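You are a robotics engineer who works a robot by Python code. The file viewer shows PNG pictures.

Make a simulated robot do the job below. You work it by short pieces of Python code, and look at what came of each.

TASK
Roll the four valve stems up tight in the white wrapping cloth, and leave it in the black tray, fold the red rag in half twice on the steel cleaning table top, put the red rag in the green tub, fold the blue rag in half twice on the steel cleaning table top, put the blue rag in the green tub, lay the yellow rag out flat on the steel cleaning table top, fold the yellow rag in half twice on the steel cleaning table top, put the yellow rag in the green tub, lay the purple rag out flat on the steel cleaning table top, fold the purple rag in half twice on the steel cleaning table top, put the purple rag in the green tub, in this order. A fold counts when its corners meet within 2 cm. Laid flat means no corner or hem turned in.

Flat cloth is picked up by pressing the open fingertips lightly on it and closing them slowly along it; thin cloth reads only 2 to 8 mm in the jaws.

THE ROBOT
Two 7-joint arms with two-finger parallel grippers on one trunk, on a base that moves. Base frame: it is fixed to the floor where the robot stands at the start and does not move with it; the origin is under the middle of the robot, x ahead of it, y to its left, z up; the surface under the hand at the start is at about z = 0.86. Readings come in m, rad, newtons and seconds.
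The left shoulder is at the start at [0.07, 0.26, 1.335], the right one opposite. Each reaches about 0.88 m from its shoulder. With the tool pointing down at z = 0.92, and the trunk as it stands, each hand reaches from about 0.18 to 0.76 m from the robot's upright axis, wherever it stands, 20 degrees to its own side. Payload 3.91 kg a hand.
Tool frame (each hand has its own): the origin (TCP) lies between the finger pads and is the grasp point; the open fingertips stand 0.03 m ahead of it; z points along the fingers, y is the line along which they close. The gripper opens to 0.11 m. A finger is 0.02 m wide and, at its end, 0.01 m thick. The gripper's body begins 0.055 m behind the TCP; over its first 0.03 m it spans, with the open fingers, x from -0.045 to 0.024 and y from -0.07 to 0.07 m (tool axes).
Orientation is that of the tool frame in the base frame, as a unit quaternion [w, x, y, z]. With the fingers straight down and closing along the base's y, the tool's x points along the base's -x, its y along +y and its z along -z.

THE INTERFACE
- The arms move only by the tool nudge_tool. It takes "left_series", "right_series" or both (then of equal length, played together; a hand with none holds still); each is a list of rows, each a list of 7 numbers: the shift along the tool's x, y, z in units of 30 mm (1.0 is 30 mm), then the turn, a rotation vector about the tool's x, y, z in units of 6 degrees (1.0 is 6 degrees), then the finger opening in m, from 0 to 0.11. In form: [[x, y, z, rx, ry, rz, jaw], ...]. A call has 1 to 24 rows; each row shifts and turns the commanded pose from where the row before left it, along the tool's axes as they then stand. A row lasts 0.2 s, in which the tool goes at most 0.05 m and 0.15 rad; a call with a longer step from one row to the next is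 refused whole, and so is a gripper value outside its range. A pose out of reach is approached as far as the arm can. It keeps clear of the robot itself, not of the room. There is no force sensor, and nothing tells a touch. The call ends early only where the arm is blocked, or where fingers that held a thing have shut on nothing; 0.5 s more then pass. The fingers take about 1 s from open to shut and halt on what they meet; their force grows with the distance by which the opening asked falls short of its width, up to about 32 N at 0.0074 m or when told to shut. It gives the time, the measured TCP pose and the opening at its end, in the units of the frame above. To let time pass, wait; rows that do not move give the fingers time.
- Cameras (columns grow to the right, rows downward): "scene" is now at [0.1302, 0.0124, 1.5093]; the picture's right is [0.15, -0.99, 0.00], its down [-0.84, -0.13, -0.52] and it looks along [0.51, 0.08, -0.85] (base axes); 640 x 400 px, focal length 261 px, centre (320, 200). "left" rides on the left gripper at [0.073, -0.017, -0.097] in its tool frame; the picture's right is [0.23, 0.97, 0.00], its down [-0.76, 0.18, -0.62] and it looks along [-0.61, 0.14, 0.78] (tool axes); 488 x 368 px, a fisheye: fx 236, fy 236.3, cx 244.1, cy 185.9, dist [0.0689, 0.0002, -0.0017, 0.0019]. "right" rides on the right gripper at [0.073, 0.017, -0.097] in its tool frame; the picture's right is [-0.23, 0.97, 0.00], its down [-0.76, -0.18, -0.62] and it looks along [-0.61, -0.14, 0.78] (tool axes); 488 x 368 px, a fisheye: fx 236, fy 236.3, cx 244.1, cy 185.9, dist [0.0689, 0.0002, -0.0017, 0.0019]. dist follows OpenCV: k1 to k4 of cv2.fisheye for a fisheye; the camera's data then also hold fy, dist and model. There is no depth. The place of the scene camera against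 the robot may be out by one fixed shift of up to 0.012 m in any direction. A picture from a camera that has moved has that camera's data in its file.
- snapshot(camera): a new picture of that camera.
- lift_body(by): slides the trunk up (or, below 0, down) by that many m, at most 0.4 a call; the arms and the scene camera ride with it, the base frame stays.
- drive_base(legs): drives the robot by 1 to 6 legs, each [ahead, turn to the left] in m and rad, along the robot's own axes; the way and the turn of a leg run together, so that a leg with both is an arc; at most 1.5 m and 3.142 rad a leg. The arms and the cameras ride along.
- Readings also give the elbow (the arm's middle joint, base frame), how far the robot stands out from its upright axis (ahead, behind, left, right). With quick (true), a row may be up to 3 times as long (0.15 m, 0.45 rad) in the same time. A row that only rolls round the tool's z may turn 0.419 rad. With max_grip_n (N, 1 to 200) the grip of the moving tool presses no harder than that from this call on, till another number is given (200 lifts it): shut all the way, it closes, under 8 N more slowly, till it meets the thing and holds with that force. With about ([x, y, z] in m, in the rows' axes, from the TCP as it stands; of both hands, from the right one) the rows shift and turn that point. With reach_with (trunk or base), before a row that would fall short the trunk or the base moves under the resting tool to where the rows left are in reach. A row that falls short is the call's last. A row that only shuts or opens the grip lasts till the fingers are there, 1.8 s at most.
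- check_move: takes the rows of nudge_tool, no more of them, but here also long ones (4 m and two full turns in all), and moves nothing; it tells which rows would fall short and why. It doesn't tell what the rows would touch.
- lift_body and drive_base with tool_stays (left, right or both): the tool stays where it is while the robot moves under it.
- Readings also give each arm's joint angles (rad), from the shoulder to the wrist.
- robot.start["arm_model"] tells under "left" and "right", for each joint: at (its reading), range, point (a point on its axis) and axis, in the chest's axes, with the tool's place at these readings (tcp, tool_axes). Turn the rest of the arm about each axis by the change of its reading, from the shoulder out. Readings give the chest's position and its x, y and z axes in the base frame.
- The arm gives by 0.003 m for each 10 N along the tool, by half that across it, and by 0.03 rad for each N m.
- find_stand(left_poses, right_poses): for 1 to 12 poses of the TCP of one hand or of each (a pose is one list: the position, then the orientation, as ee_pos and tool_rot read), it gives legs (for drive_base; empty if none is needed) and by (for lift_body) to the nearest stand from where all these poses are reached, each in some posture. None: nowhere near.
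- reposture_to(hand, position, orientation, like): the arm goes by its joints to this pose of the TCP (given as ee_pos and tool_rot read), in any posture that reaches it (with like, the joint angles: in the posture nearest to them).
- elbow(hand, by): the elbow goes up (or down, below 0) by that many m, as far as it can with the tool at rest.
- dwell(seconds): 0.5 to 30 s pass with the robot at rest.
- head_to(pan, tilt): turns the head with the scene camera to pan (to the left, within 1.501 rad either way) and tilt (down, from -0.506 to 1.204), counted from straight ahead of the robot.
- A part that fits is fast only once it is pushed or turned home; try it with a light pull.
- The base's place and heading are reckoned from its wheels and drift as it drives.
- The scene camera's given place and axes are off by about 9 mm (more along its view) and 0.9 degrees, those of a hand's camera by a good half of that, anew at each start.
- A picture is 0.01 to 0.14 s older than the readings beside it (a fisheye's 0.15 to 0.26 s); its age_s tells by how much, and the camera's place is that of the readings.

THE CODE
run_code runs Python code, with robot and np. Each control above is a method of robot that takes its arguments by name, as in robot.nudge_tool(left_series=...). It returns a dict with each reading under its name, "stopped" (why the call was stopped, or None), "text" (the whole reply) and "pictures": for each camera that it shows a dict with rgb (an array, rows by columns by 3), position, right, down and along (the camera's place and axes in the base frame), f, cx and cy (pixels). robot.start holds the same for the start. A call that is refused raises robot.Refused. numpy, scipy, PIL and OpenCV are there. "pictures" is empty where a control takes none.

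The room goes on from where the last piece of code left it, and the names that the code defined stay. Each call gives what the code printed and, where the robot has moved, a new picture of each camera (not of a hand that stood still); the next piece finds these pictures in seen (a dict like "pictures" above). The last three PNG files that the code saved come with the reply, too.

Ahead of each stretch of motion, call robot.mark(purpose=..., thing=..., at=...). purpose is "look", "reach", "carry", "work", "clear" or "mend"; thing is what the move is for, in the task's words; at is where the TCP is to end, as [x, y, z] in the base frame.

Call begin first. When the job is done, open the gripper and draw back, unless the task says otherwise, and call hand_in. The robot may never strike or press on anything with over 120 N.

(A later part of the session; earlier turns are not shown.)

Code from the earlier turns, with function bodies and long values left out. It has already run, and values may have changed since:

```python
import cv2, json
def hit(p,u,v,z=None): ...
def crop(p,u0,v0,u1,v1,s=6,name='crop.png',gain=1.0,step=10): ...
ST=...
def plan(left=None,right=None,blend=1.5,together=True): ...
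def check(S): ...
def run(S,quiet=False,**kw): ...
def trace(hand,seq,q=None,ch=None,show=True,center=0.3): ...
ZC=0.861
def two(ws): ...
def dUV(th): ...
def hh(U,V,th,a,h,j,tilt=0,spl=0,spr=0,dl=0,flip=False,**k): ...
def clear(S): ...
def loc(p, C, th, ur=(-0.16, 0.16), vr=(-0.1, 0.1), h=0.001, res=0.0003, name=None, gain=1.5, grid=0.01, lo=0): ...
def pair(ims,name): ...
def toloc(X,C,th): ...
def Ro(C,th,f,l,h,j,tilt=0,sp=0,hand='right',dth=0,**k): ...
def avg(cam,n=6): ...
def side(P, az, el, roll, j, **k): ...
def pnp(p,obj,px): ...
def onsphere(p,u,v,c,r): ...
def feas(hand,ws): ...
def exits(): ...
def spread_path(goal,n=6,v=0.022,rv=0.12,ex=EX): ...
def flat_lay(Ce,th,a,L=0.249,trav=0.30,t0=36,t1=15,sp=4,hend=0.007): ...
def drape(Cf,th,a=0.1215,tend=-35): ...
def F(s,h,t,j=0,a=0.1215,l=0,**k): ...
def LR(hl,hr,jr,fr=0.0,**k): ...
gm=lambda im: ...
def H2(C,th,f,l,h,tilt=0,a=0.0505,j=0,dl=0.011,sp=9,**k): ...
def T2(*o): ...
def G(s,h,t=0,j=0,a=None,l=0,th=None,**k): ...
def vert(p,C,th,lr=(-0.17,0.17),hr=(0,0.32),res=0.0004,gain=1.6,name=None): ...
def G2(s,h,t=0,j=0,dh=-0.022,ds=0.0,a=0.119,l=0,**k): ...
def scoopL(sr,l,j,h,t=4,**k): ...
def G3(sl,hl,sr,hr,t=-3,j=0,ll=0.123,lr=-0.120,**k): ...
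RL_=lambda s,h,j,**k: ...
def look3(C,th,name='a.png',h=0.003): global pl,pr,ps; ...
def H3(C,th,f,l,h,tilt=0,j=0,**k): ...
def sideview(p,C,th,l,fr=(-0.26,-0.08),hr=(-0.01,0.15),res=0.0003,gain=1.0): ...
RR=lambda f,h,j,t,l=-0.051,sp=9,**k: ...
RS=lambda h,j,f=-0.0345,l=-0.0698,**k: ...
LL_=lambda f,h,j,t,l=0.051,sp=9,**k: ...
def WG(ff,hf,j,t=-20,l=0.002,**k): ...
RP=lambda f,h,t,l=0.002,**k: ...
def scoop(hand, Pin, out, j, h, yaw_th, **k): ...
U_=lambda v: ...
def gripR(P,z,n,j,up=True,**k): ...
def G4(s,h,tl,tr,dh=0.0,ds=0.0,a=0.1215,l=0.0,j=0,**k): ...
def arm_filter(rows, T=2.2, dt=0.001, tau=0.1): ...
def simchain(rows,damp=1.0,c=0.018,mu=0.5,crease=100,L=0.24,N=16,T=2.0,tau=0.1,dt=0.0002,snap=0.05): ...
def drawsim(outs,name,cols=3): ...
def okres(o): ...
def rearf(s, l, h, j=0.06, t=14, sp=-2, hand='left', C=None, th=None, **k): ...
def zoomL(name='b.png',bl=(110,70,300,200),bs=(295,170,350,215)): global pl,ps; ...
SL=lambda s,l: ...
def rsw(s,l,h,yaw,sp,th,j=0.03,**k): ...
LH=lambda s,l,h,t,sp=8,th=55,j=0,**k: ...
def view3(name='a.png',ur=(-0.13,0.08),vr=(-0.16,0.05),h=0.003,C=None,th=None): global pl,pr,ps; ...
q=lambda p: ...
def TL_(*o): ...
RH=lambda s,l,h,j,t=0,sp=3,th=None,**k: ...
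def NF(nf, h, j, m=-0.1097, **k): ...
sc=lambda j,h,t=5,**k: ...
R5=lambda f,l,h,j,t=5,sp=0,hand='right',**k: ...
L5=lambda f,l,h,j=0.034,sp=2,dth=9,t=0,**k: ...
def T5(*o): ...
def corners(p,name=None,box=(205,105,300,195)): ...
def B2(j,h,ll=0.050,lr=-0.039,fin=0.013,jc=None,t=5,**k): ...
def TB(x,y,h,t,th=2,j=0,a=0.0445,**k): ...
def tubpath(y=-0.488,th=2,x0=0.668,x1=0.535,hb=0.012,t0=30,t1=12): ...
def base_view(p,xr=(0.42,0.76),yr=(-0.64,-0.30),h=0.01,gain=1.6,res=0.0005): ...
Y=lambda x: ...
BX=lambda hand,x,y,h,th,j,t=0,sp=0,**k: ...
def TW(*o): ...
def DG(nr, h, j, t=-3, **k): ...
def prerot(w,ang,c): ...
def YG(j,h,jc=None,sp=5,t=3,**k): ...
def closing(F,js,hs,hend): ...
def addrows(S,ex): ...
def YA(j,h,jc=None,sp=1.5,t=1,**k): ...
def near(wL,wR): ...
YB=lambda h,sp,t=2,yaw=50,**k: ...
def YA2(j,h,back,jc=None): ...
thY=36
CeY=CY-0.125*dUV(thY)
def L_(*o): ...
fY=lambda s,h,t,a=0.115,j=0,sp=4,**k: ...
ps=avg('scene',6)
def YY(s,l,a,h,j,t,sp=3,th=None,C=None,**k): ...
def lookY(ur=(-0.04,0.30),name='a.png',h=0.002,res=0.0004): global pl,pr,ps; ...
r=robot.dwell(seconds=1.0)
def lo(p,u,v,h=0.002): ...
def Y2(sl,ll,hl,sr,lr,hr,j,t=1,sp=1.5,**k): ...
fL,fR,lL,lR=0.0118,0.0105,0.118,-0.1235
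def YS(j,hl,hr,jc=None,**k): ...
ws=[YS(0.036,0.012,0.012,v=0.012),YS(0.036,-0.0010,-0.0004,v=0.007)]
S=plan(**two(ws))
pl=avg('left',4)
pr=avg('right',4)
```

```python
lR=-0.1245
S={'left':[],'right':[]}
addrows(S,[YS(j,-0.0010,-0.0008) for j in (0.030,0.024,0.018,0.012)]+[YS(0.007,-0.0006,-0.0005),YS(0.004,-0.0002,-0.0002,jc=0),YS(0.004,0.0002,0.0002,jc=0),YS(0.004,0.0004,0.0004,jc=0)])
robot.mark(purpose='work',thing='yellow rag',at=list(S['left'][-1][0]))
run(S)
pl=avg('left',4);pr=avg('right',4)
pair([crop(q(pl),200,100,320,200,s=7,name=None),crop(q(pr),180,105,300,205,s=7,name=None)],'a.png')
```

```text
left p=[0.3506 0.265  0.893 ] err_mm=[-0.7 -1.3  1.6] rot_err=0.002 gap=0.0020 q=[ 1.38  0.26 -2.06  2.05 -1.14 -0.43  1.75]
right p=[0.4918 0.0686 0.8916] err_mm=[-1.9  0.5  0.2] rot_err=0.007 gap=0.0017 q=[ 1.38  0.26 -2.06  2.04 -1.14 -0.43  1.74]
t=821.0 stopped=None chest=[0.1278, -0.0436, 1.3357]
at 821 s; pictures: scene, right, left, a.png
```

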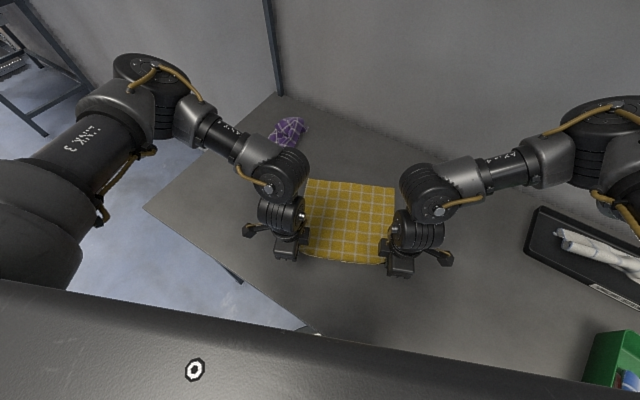

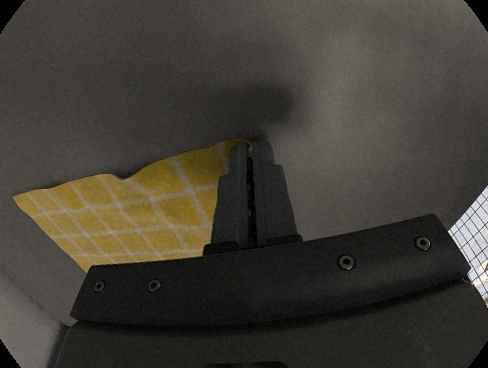

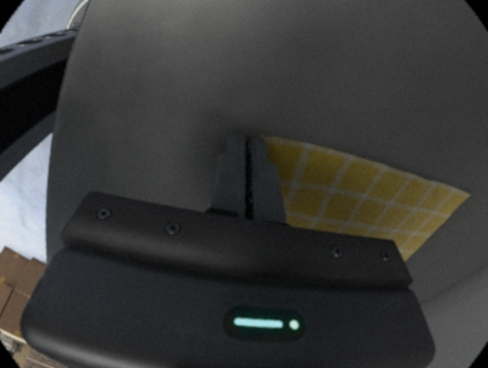

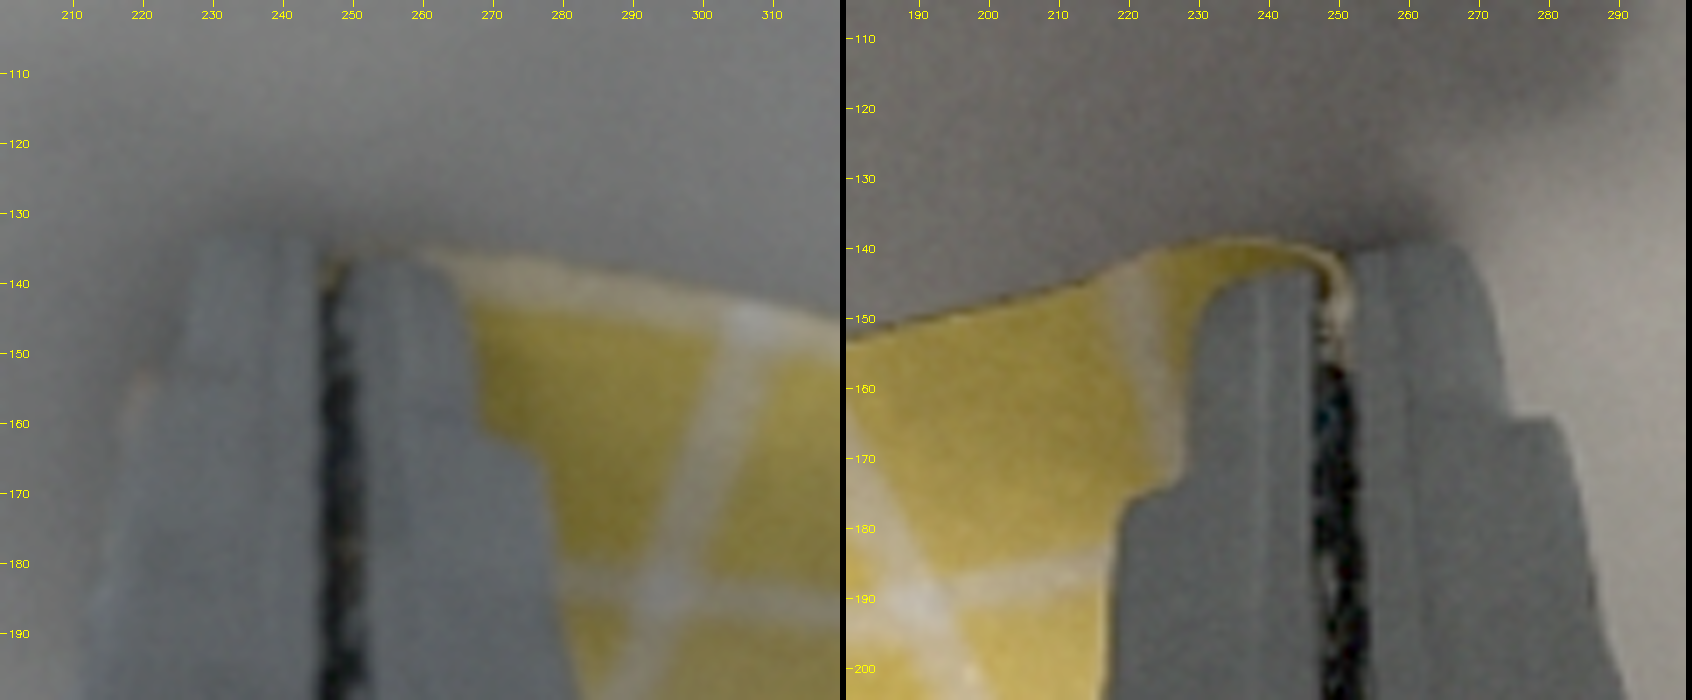

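```python
def YF(s,h,t,ll=0.120,lr=-0.130,ds=0.003,j=0,sp=1.5,**k): return Y2(s,ll,h,s+ds,lr,h,j,t=t,sp=sp,**k)
ws=[YF(0.014,0.015,2,ll=0.1185,lr=-0.126,ds=0,v=0.012),YF(0.05,0.066,2,ll=0.1195,lr=-0.129,ds=0,v=0.025),YF(0.095,0.103,0,v=0.025),YF(0.122,0.109,-2,v=0.022),YF(0.150,0.094,-4,v=0.022),YF(0.184,0.064,-6,v=0.022),YF(0.210,0.030,-8,v=0.018)]
S=plan(**two(ws));print(len(S['left']),check(S))
S2=plan(**two(ws+[YF(0.229,0.007,-9)]));print(check(S2));print(trace('left',S2['left'],show=False)[-1].round(2))
robot.mark(purpose='work',thing='yellow rag',at=list(YF(0.227,0.007,-9)[0]['p']))
run(S)
lookY(ur=(0.06,0.30),res=0.0003)
pair([gm(cv2.resize(pl['rgb'],None,fx=1.6,fy=1.6,interpolation=cv2.INTER_CUBIC)),gm(cv2.resize(pr['rgb'],None,fx=1.6,fy=1.6,interpolation=cv2.INTER_CUBIC))],'b.png')
```

```text
16 every row is in reach
every row is in reach
[ 1.44  0.03 -2.13  0.89 -1.11  0.38  0.95  0.12  0.  ]
left p=[0.5154 0.3873 0.9211] err_mm=[-0.5 -1.1  0.4] rot_err=0.003 gap=0.0020 q=[ 1.49  0.12 -2.06  1.13 -1.12  0.27  1.07]
right p=[0.6646 0.1869 0.9208] err_mm=[-1.6  0.3  0.1] rot_err=0.006 gap=0.0017 q=[ 1.5   0.11 -2.09  1.11 -1.11  0.28  1.05]
t=824.7 stopped=None chest=[0.1278, -0.0437, 1.3351]
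at 825 s; pictures: scene, right, left, b.png
```

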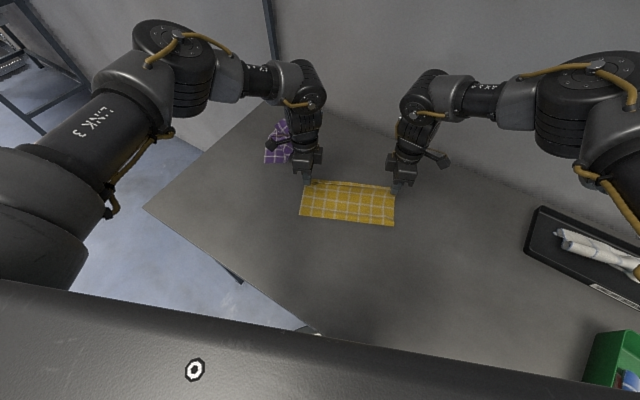

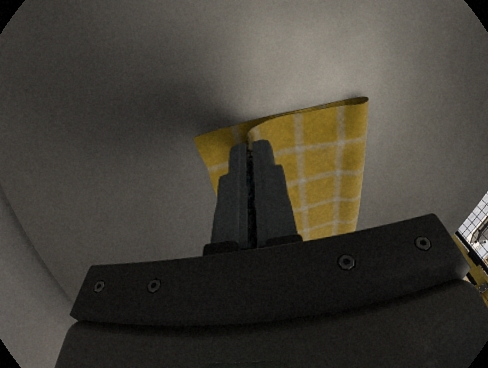

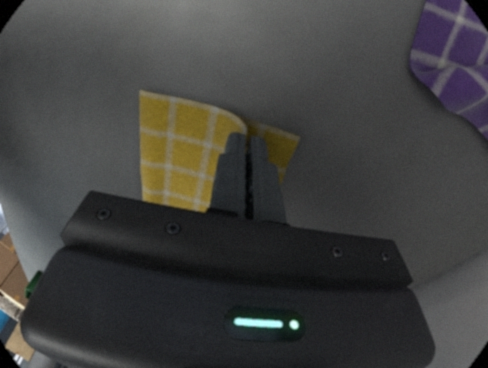

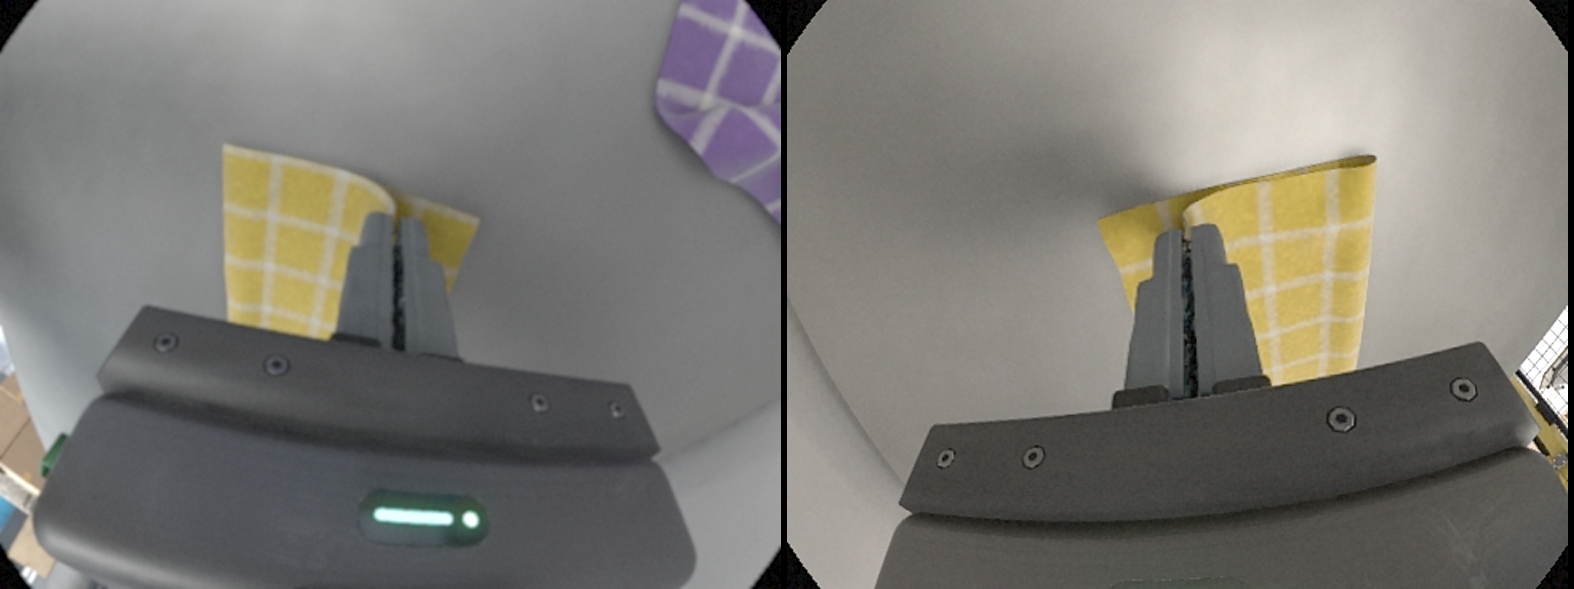

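```python
pair([loc(q(pl),CeY,thY,ur=(0.09,0.28),vr=(0.05,0.16),h=0.002,res=0.00022,gain=1.1),loc(q(pr),CeY,thY,ur=(0.09,0.28),vr=(-0.17,-0.06),h=0.002,res=0.00022,gain=1.1)],'c.png')
loc(q(ps),CeY,thY,ur=(0.09,0.29),vr=(-0.17,0.17),h=0.003,res=0.0003,gain=1.1,name='d.png');
```

```text
at 825 s; pictures: c.png, d.png
```

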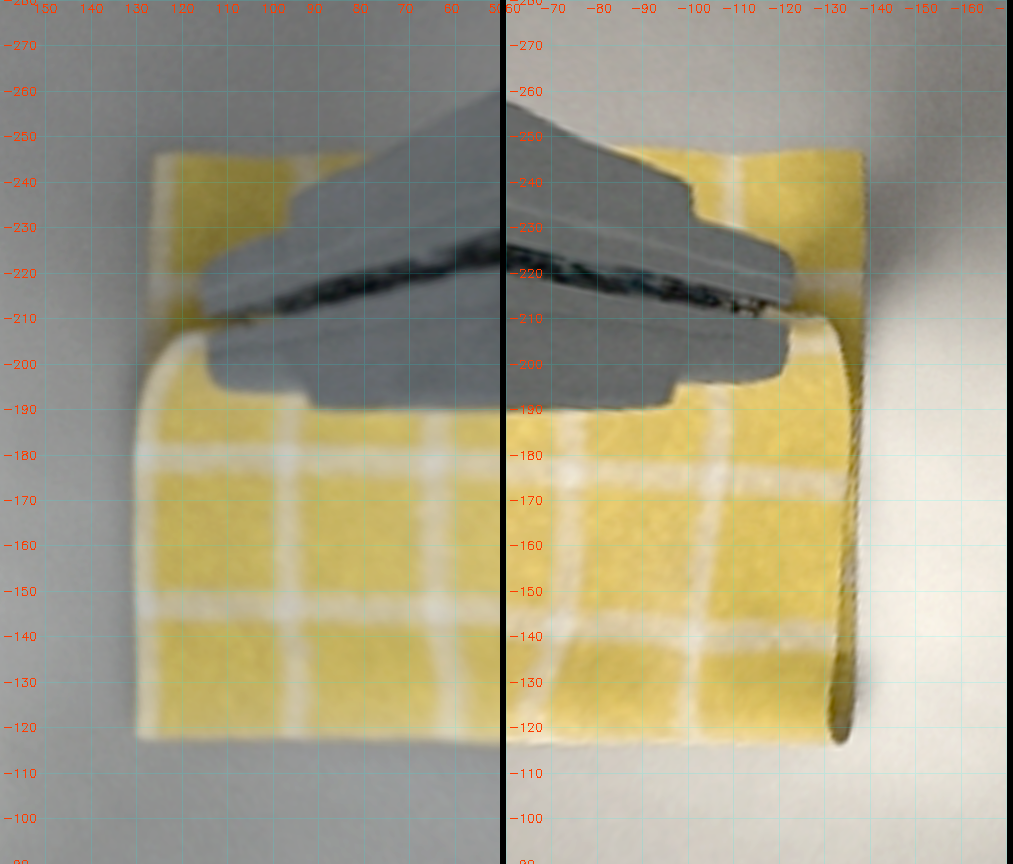

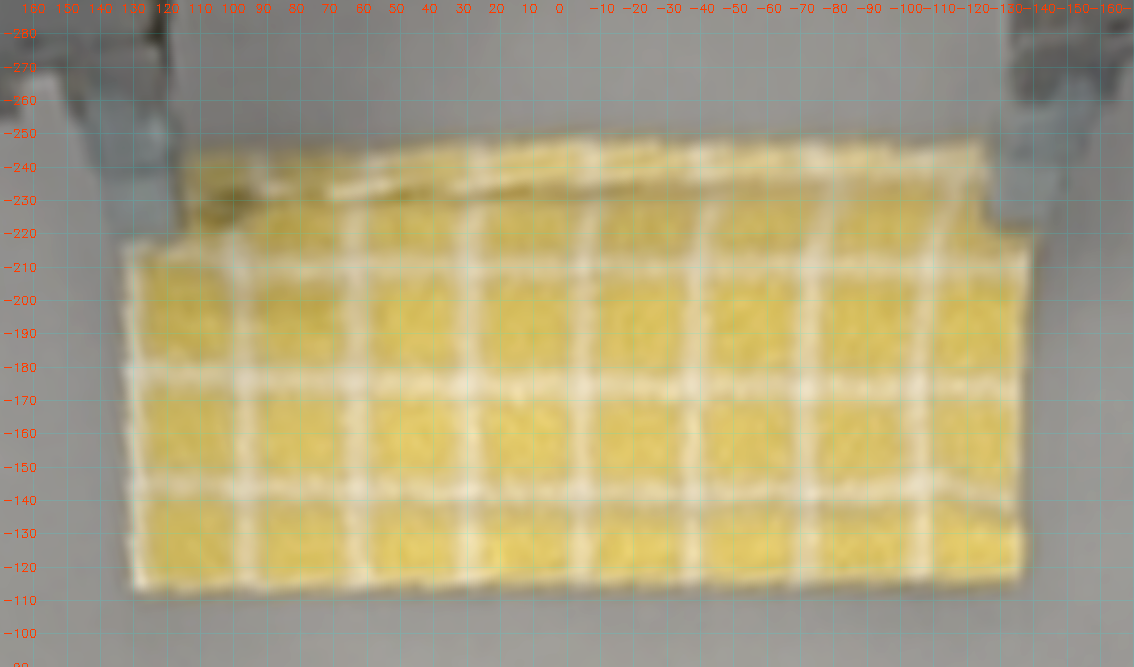

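```python
def YE(dl,dr,h,j,t=-9,**k): return Y2(0.222+dl,0.119,h,0.229+dr,-0.1315,h,j,t=t,sp=1.5,**k)
ws=[YE(-0.004,-0.003,0.016,0,v=0.012),YE(0,0,0.0075,0,v=0.007)]
S=plan(**two(ws))
addrows(S,[YE(0.001,0.003,0.008,0.008),YE(0.004,0.008,0.009,0.018),YE(0.007,0.013,0.010,0.026,t=-8),YE(0.008,0.018,0.016,0.030,t=-6),YE(0.006,0.018,0.030,0.032,t=-3),YE(0.002,0.012,0.045,0.034,t=0)])
print(len(S['left']),check(S))
robot.mark(purpose='work',thing='yellow rag',at=list(ws[-1][0]['p']))
run(S)
def lookF(ur=(0.09,0.28)):
    global ps,pl,pr
    ps=avg('scene',6);pl=avg('left',5);pr=avg('right',5)
    pair([loc(q(pl),CeY,thY,ur=ur,vr=(0.05,0.16),h=0.003,res=0.00022,gain=1.1),loc(q(pr),CeY,thY,ur=ur,vr=(-0.17,-0.06),h=0.003,res=0.00022,gain=1.1)],'c.png')
    loc(q(ps),CeY,thY,ur=ur,vr=(-0.17,0.17),h=0.003,res=0.0003,gain=1.1,name='d.png');
lookF()
```

```text
11 every row is in reach
left p=[0.5248 0.3933 0.9361] err_mm=[ 0.4 -0.   0.1] rot_err=0.005 gap=0.0343 q=[ 1.53  0.17 -2.05  1.29 -1.07  0.1   1.16]
right p=[0.6861 0.2002 0.9362] err_mm=[-0.2  0.8  0.2] rot_err=0.007 gap=0.0337 q=[ 1.52  0.15 -2.05  1.18 -1.07  0.14  1.08]
t=827.6 stopped=None chest=[0.1286, -0.0428, 1.3362]
at 828 s; pictures: scene, right, left, c.png, d.png
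```

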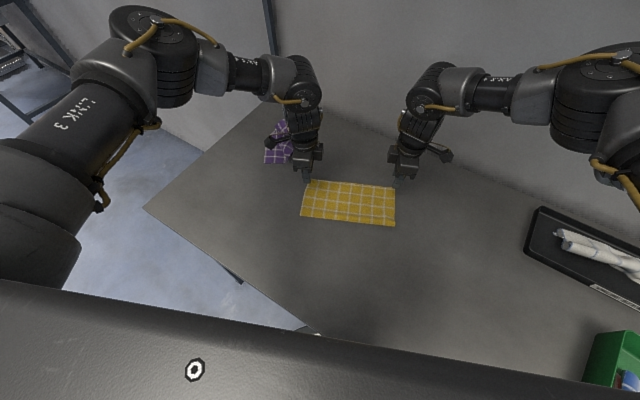

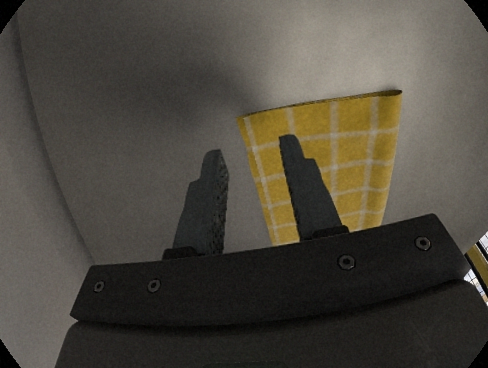

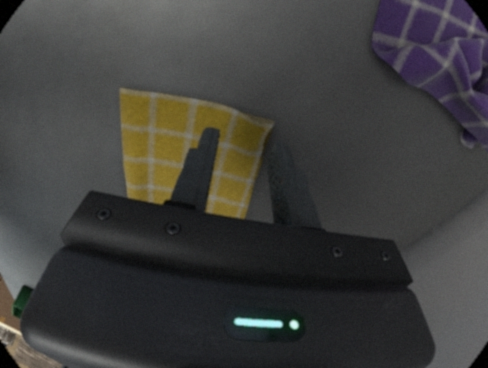

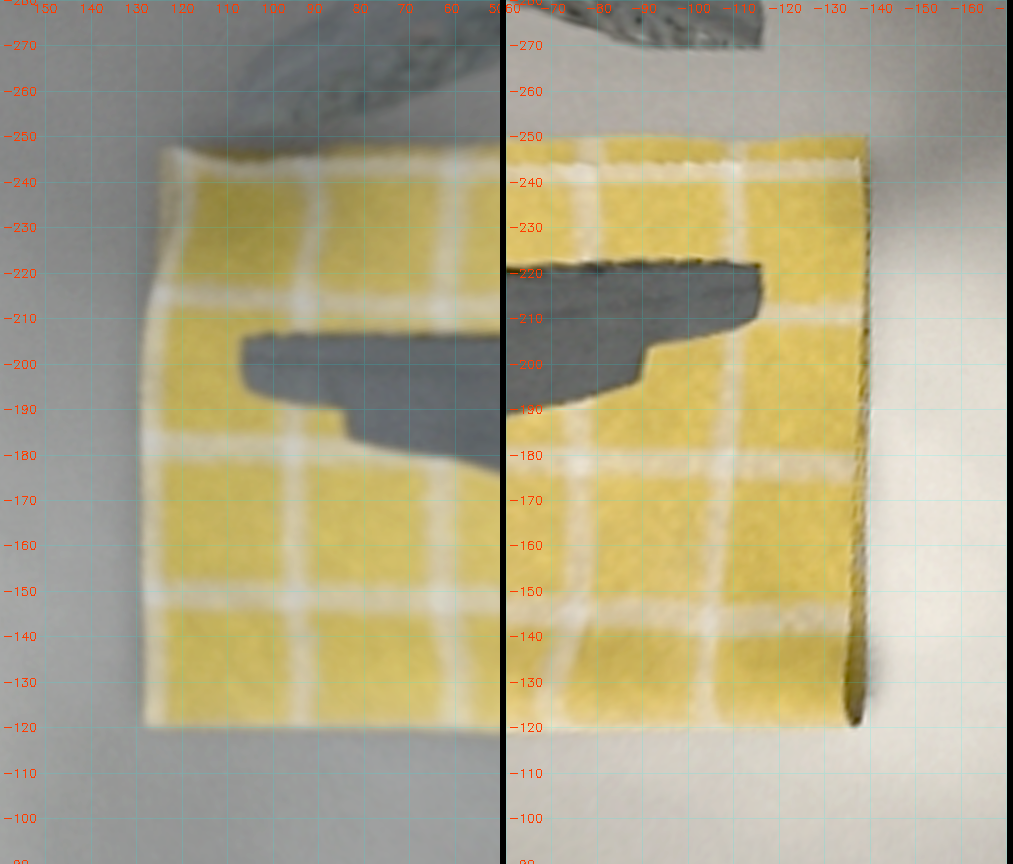

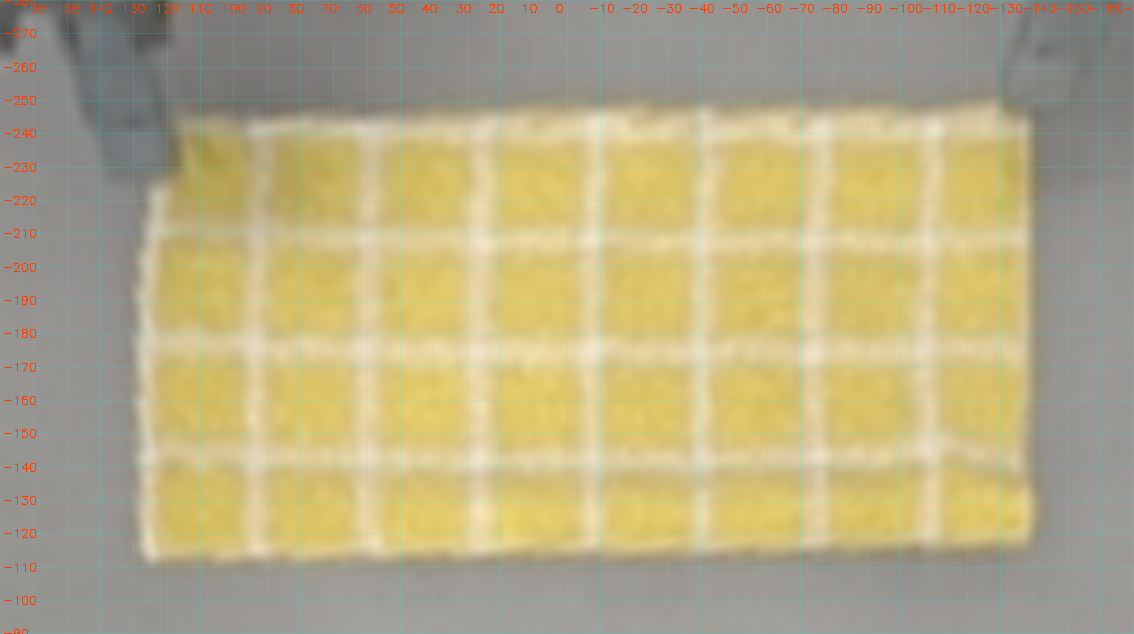

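```python
PY=lambda f,l:CeY+f*dUV(thY)+l*dUV(thY+90)
E6=PY(0.186,-0.139);th6=thY+90
R6=lambda s,h,j,t=4,sp=0,df=0,dth=0,**k:Ro(E6,th6,s,-df,h,j,tilt=t,sp=sp,hand='right',dth=dth,**k)
LY=lambda f,l,h,j=0.035,t=5,sp=10,dth=0,**k:Ro(CeY,thY,f,l,h,j,tilt=t,sp=sp,hand='left',dth=dth,**k)
wr=[R6(0.004,0.052,0.035,t=1,df=0.028,dth=-45),R6(0.005,0.028,0.036)]
wl=[LY(0.17,0.19,0.07,t=2,sp=6,dth=8,v=0.03),LY(0.10,0.235,0.075,t=5,sp=10,dth=15,v=0.03)]
S=plan(left=wl,right=wr);print(len(S['left']),check(S),clear(S).min())
fold=[R6(0.03,0.02,0,t=4),R6(0.07,0.075,0,t=4),R6(0.133,0.112,0,t=3,sp=-2),R6(0.17,0.094,0,t=3,sp=-3),R6(0.205,0.06,0,t=3,sp=-4),R6(0.23,0.028,0,t=3,sp=-5),R6(0.245,0.012,0,t=3,sp=-5)]
S2=plan(left=wl,right=wr+[R6(0.005,0.001,0.036)]+fold,together=False);print(check(S2),clear(S2).min())
print(trace('right',S2['right'],show=False)[::4].round(2),trace('right',S2['right'],show=False)[-1].round(2));print(trace('left',S['left'],show=False)[-1].round(2))
```

```text
13 every row is in reach 0.164
every row is in reach 0.059
[[ 1.51  0.16 -2.02  1.18 -1.1   0.12  1.01  0.07  0.  ]
 [ 1.54  0.19 -2.03  1.31 -1.09  0.08  0.56  0.12  0.  ]
 [ 1.52  0.24 -2.01  1.41 -1.07  0.02  0.06  0.13  0.  ]
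 [ 1.44  0.25 -1.97  1.41 -1.06 -0.03 -0.4   0.06  0.  ]
 [ 1.64 -0.05 -2.01  1.37 -1.09  0.12 -0.12  0.1   0.  ]
 [ 1.33 -0.37 -1.91  0.76 -1.15 -0.04 -0.4   0.11  0.  ]] [ 1.33 -0.37 -1.91  0.76 -1.15 -0.04 -0.4   0.11  0.  ]
[ 1.5   0.75 -1.92  2.08 -1.06 -0.32  1.51  0.02  0.  ]
at 828 s; pictures: scene
```

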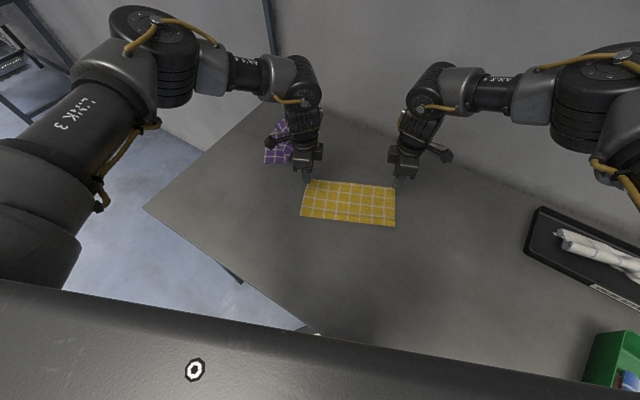

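```python
wr=[R6(0.004,0.050,0.035,t=1,df=0.028,dth=-45),R6(0.005,0.022,0.036),R6(0.005,0.007,0.036,v=0.012),R6(0.005,0.0005,0.036,v=0.005)]
S=plan(left=wl,right=wr,together=False);print(len(S['left']),check(S),clear(S).min())
robot.mark(purpose='reach',thing='yellow rag',at=list(wr[-1]['p']))
run(S)
pr=avg('right',4);pl=avg('left',3)
pair([crop(q(pr),140,20,340,230,s=4.5,name=None),loc(q(pr),E6,th6,ur=(-0.04,0.06),vr=(-0.08,0.07),h=0.002,res=0.0002,gain=1.1)],'a.png')
```

```text
16 every row is in reach 0.168
left p=[0.3511 0.4141 0.9669] err_mm=[ 0.4 -0.8  1.5] rot_err=0.006 gap=0.0343 q=[ 1.56  0.73 -2.01  2.08 -1.   -0.3   1.53]
right p=[0.6431 0.1646 0.8918] err_mm=[-1.   0.6  0.4] rot_err=0.007 gap=0.0364 q=[ 1.52  0.2  -2.23  1.43 -0.84  0.06 -0.31]
t=831.1 stopped=None chest=[0.1278, -0.0434, 1.3375]
at 831 s; pictures: scene, right, left, a.png
```

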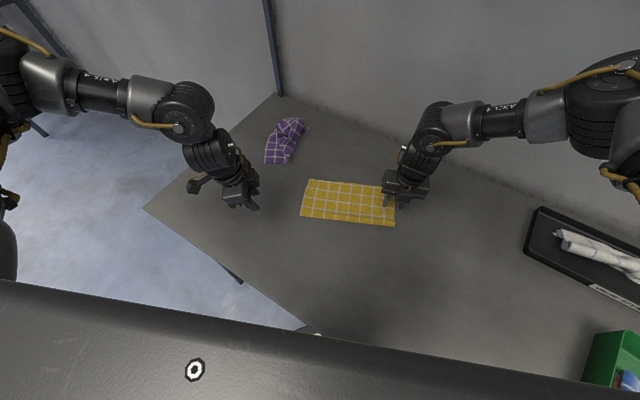

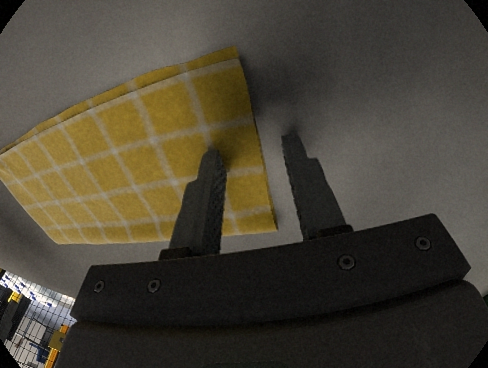

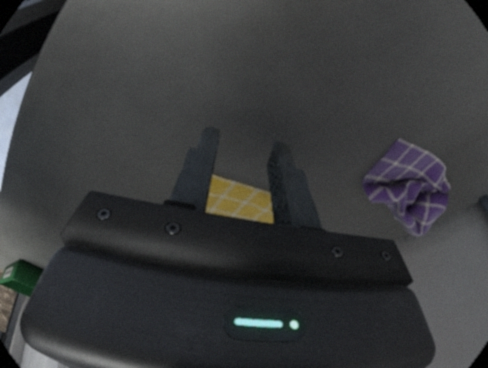

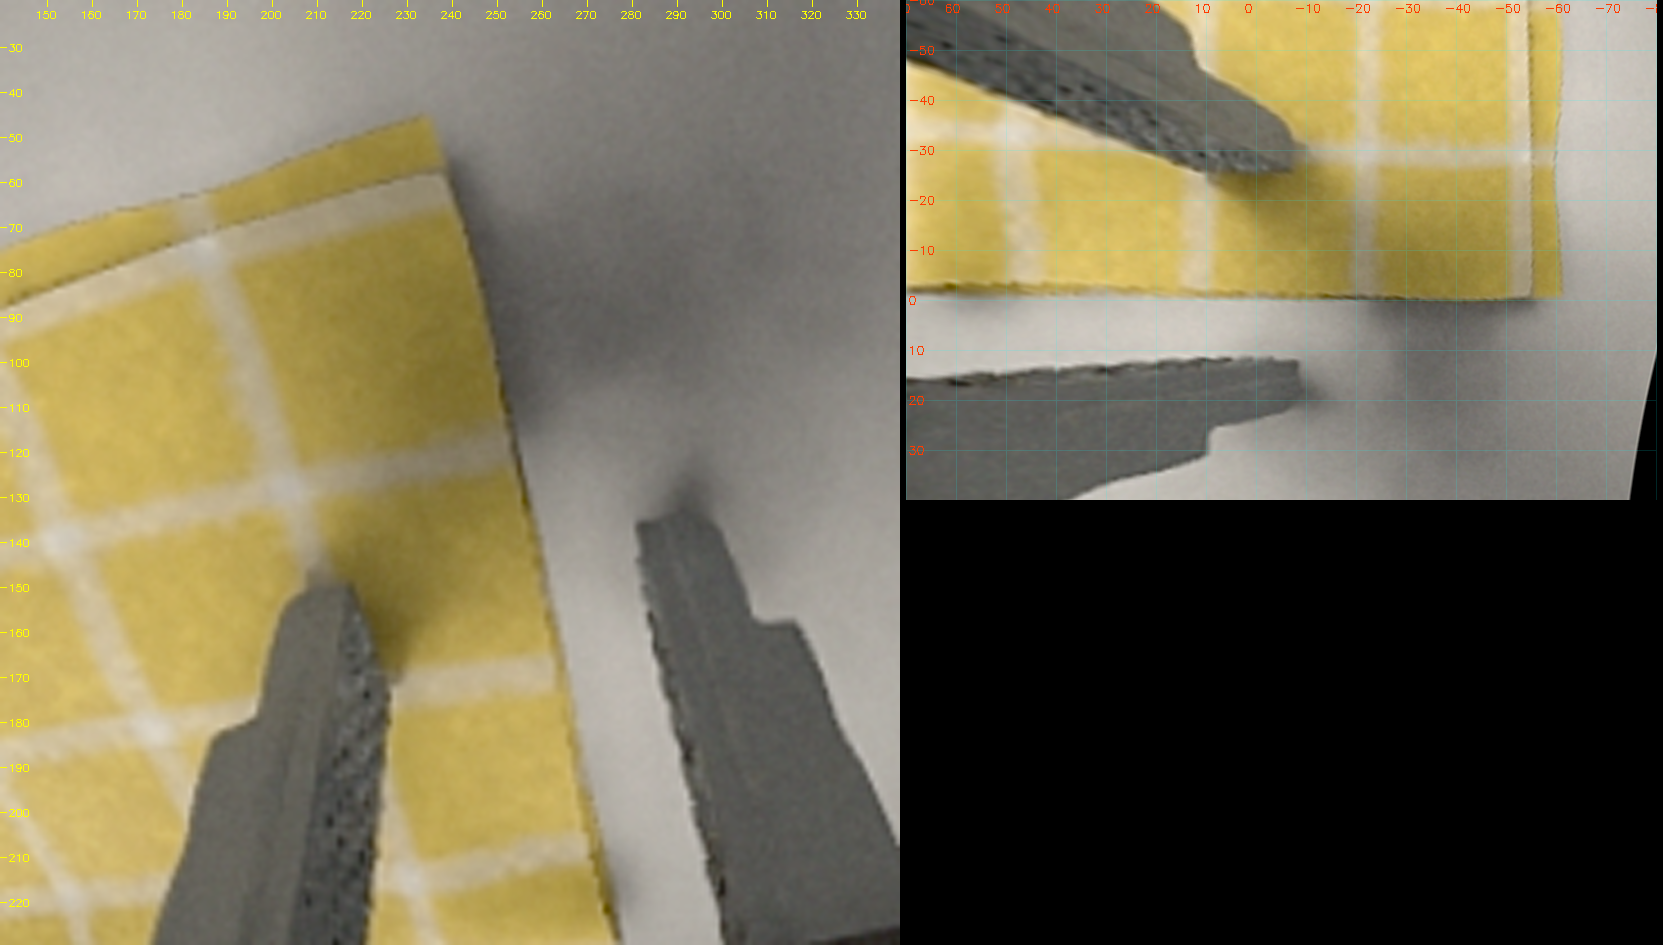

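```python
sc=lambda j,h,jc=None,**k:R6(0.0225-j/2,h,j if jc is None else jc,**k)
S={'right':[(w['p'],w['R'],w['j']) for w in (sc(0.031,-0.0003),sc(0.025,-0.0006),sc(0.019,-0.0008),sc(0.013,-0.0008))]}
robot.mark(purpose='work',thing='yellow rag',at=list(S['right'][-1][0]))
run(S)
pr=avg('right',5)
crop(q(pr),170,30,310,200,s=6,name='a.png');
```

```text
right p=[0.6361 0.1731 0.892 ] err_mm=[-1.5  0.2  1.9] rot_err=0.006 gap=0.0109 q=[ 1.52  0.17 -2.22  1.41 -0.85  0.06 -0.3 ]
t=832.3 stopped=None chest=[0.1275, -0.0434, 1.3375]
at 832 s; pictures: scene, right, a.png
```

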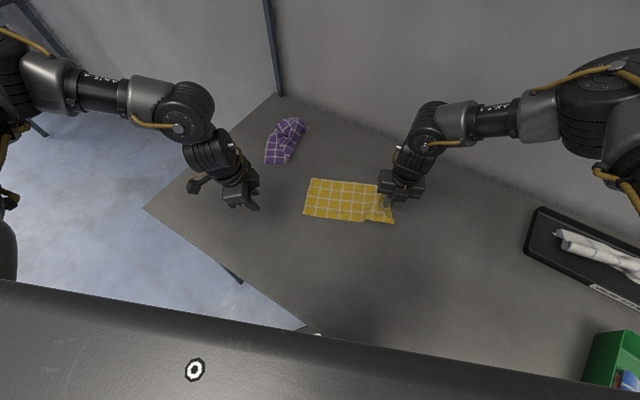

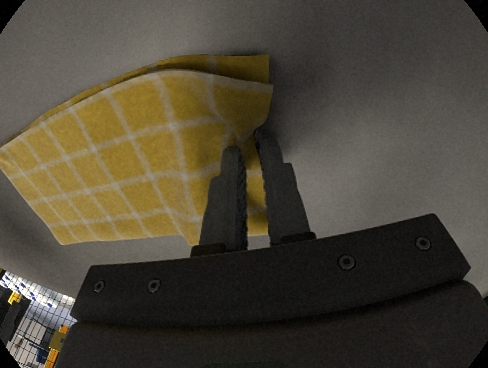

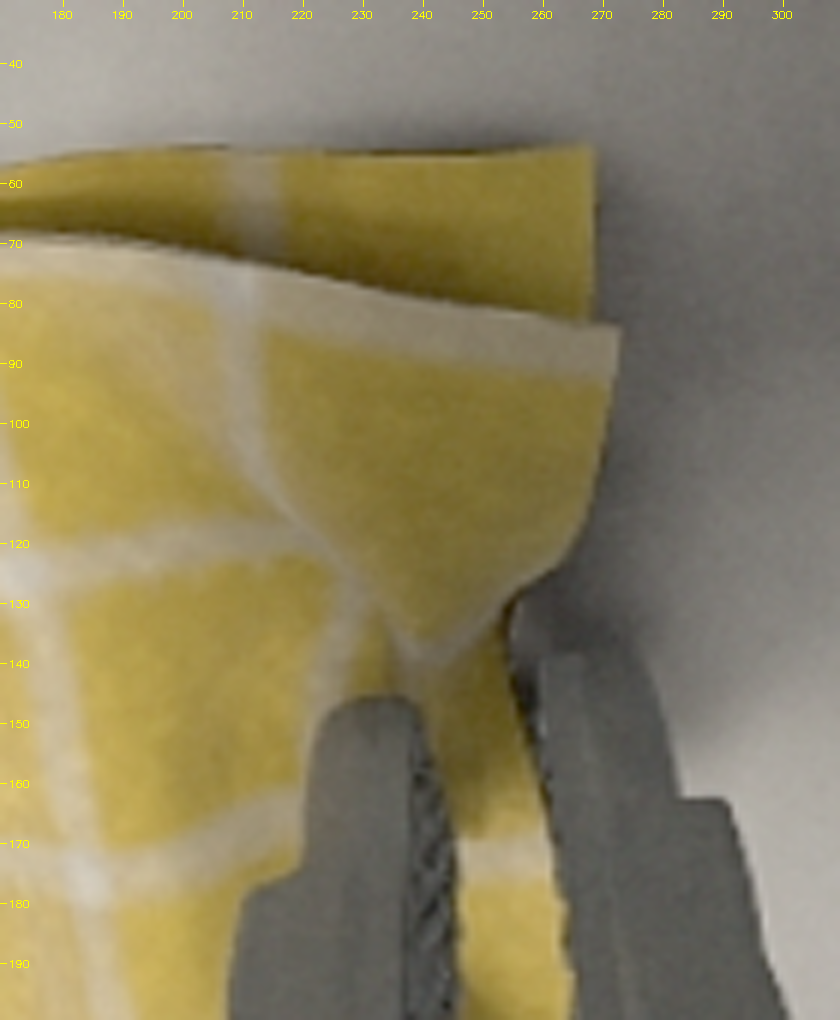

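```python
ps=avg('scene',6);pl=avg('left',5)
pair([loc(q(pr),E6,th6,ur=(-0.04,0.10),vr=(-0.08,0.08),h=0.002,res=0.0002,gain=1.1),crop(q(pr),210,120,300,250,s=7,name=None)],'a.png')
loc(q(ps),CeY,thY,ur=(0.09,0.28),vr=(-0.17,0.17),h=0.003,res=0.0003,gain=1.1,name='d.png');
```

```text
at 832 s; pictures: a.png, d.png
```

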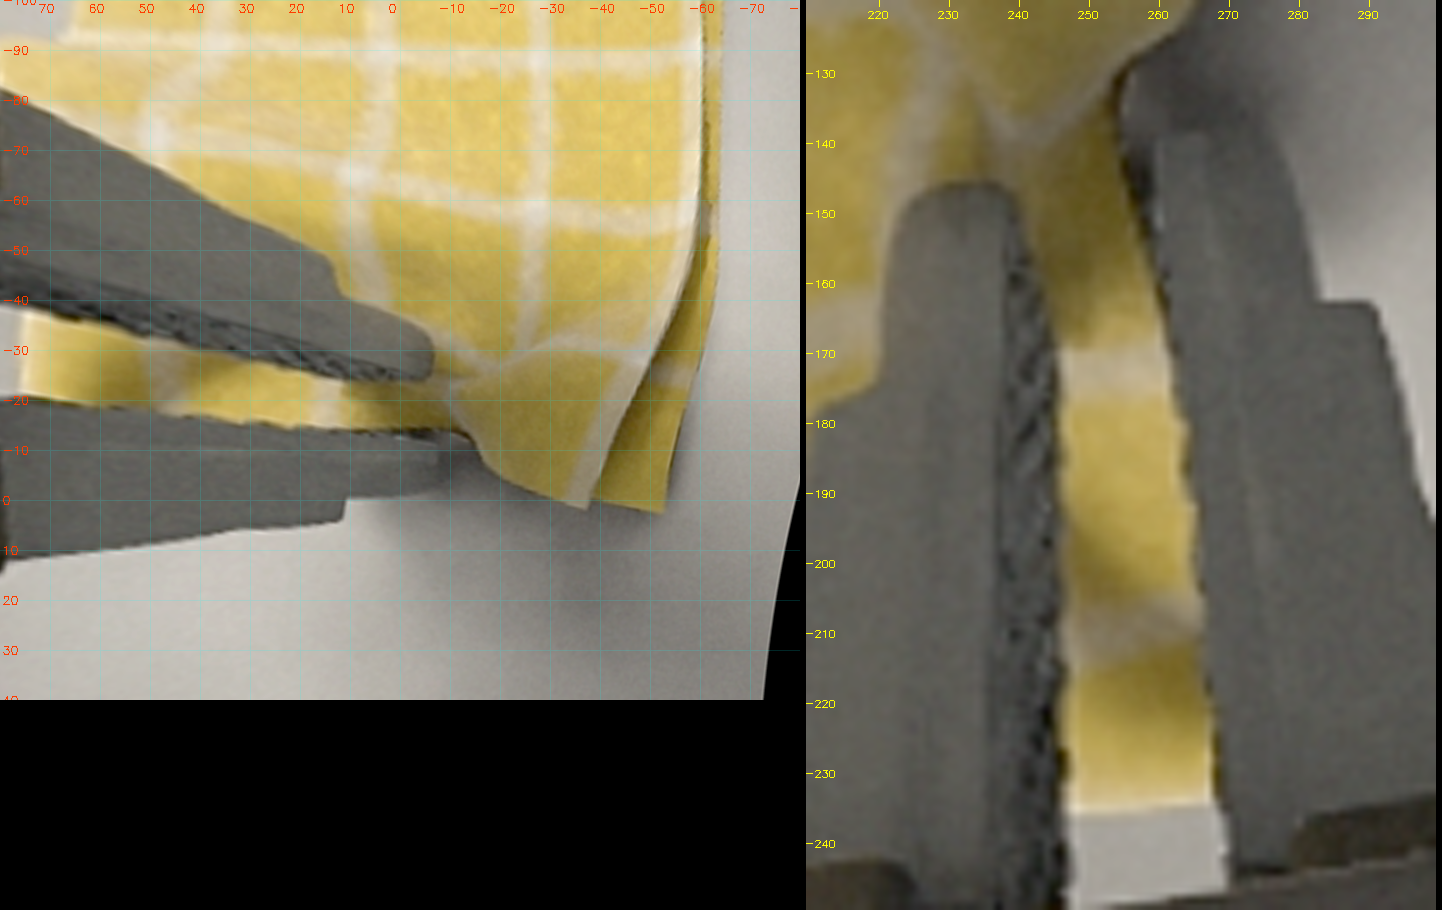

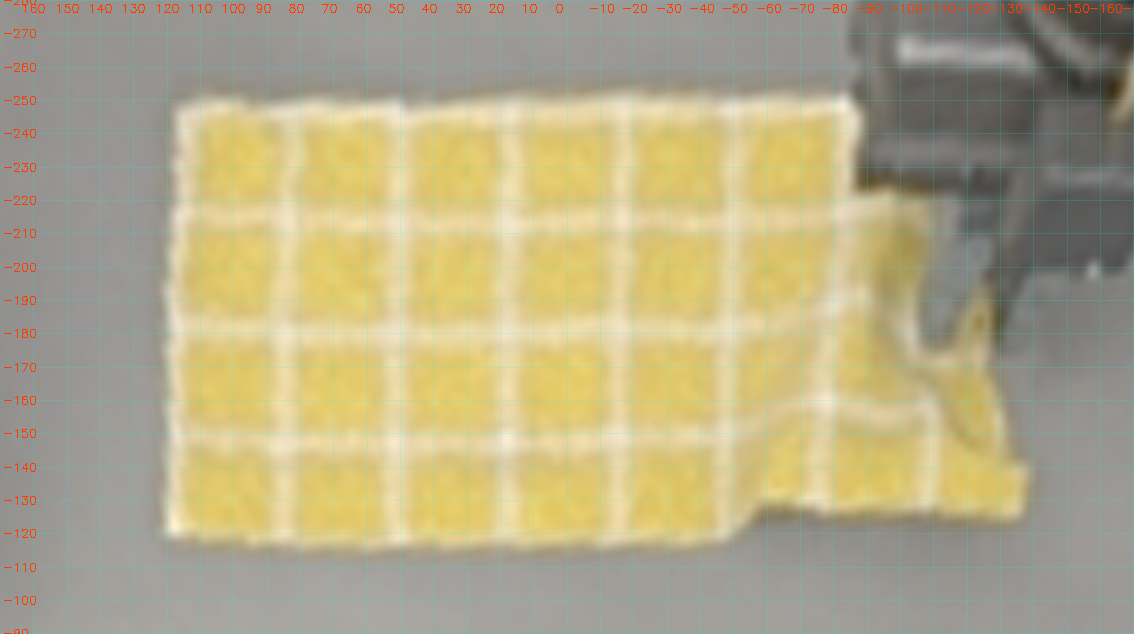

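```python
S={'right':[(w['p'],w['R'],w['j']) for w in (sc(0.008,-0.0006),sc(0.004,-0.0002,jc=0),sc(0.004,0.0004,jc=0),sc(0.004,0.001,jc=0))]}
run(S)
S=plan(right=[R6(0.022,0.012,0,v=0.008),R6(0.030,0.032,0,v=0.014)])
run(S)
pr=avg('right',5);ps=avg('scene',6);pl=avg('left',4)
crop(q(pr),130,20,330,230,s=5,name='a.png');
loc(q(ps),CeY,thY,ur=(0.09,0.28),vr=(-0.17,0.17),h=0.003,res=0.0003,gain=1.1,name='d.png');
```

```text
right p=[0.6338 0.1768 0.8931] err_mm=[-1.2  0.3  1.2] rot_err=0.006 gap=0.0031 q=[ 1.52  0.16 -2.22  1.41 -0.85  0.07 -0.29]
t=833.3 stopped=None chest=[0.1276, -0.0434, 1.3374]
right p=[0.6281 0.1848 0.9233] err_mm=[-1.3  0.6  0.4] rot_err=0.006 gap=0.0031 q=[ 1.57  0.16 -2.18  1.46 -0.9   0.08 -0.25]
t=834.8 stopped=None chest=[0.1279, -0.0434, 1.3375]
at 835 s; pictures: scene, right, a.png, d.png
```

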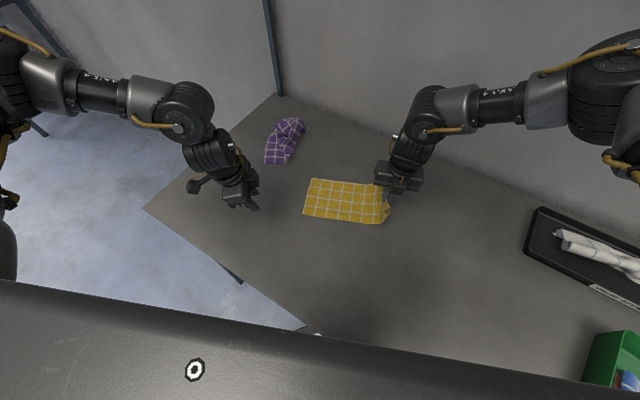

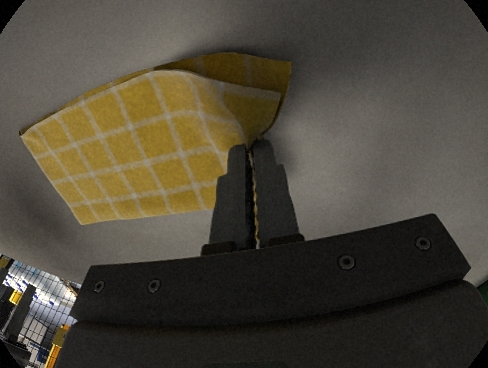

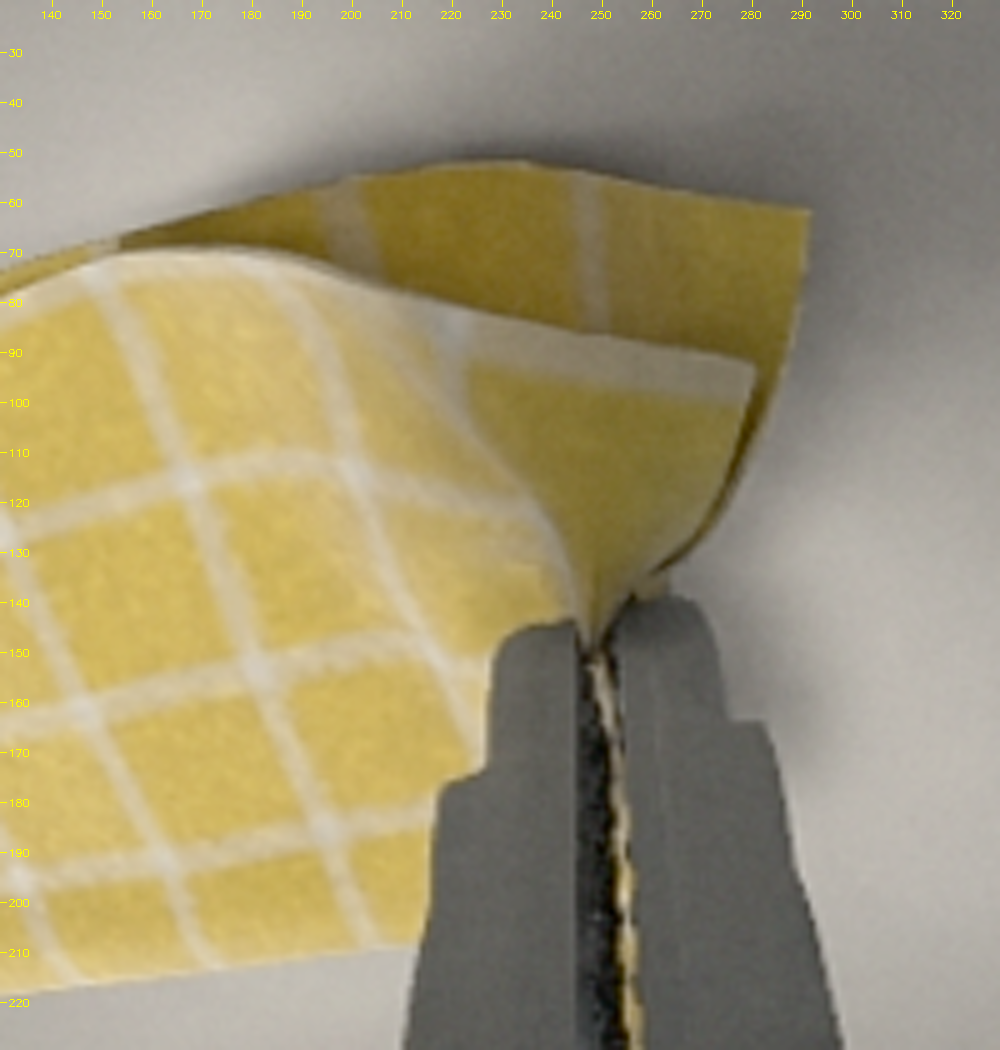

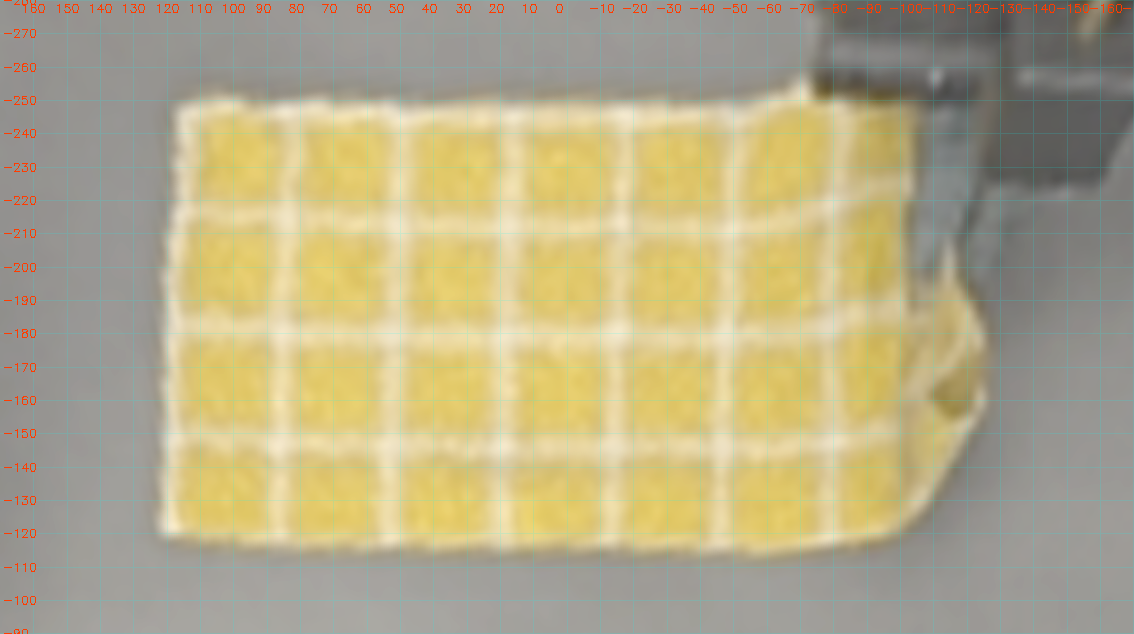

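```python
fold=[R6(0.062,0.074,0,t=4,v=0.022),R6(0.098,0.105,0,t=4,sp=-1,v=0.022),R6(0.127,0.113,0,t=3,sp=-2,v=0.02),R6(0.160,0.098,0,t=3,sp=-3,v=0.02),R6(0.192,0.068,0,t=3,sp=-3,v=0.02)]
S=plan(right=fold);print(len(S['right']),check(S),clear(S).min())
robot.mark(purpose='work',thing='yellow rag',at=list(R6(0.24,0.012,0)['p']))
run(S)
def look6():
    global ps,pl,pr
    pr=avg('right',5);ps=avg('scene',6);pl=avg('left',4)
    pair([crop(q(pr),130,20,380,250,s=3.6,name=None,step=20),crop(q(ps),285,160,375,230,s=9,name=None)],'a.png')
    pair([loc(q(p),CeY,thY,ur=(0.09,0.28),vr=(-0.04,0.15),h=0.004,res=0.0003,gain=1.1) for p in (ps,pr)],'d.png')
look6()
```

```text
12 every row is in reach 0.093
right p=[0.5318 0.3152 0.9588] err_mm=[-0.8  0.4 -0.1] rot_err=0.005 gap=0.0031 q=[ 1.6  -0.22 -2.12  1.19 -1.    0.17 -0.1 ]
t=837.8 stopped=None chest=[0.1279, -0.0436, 1.3357]
at 838 s; pictures: scene, right, a.png, d.png
```

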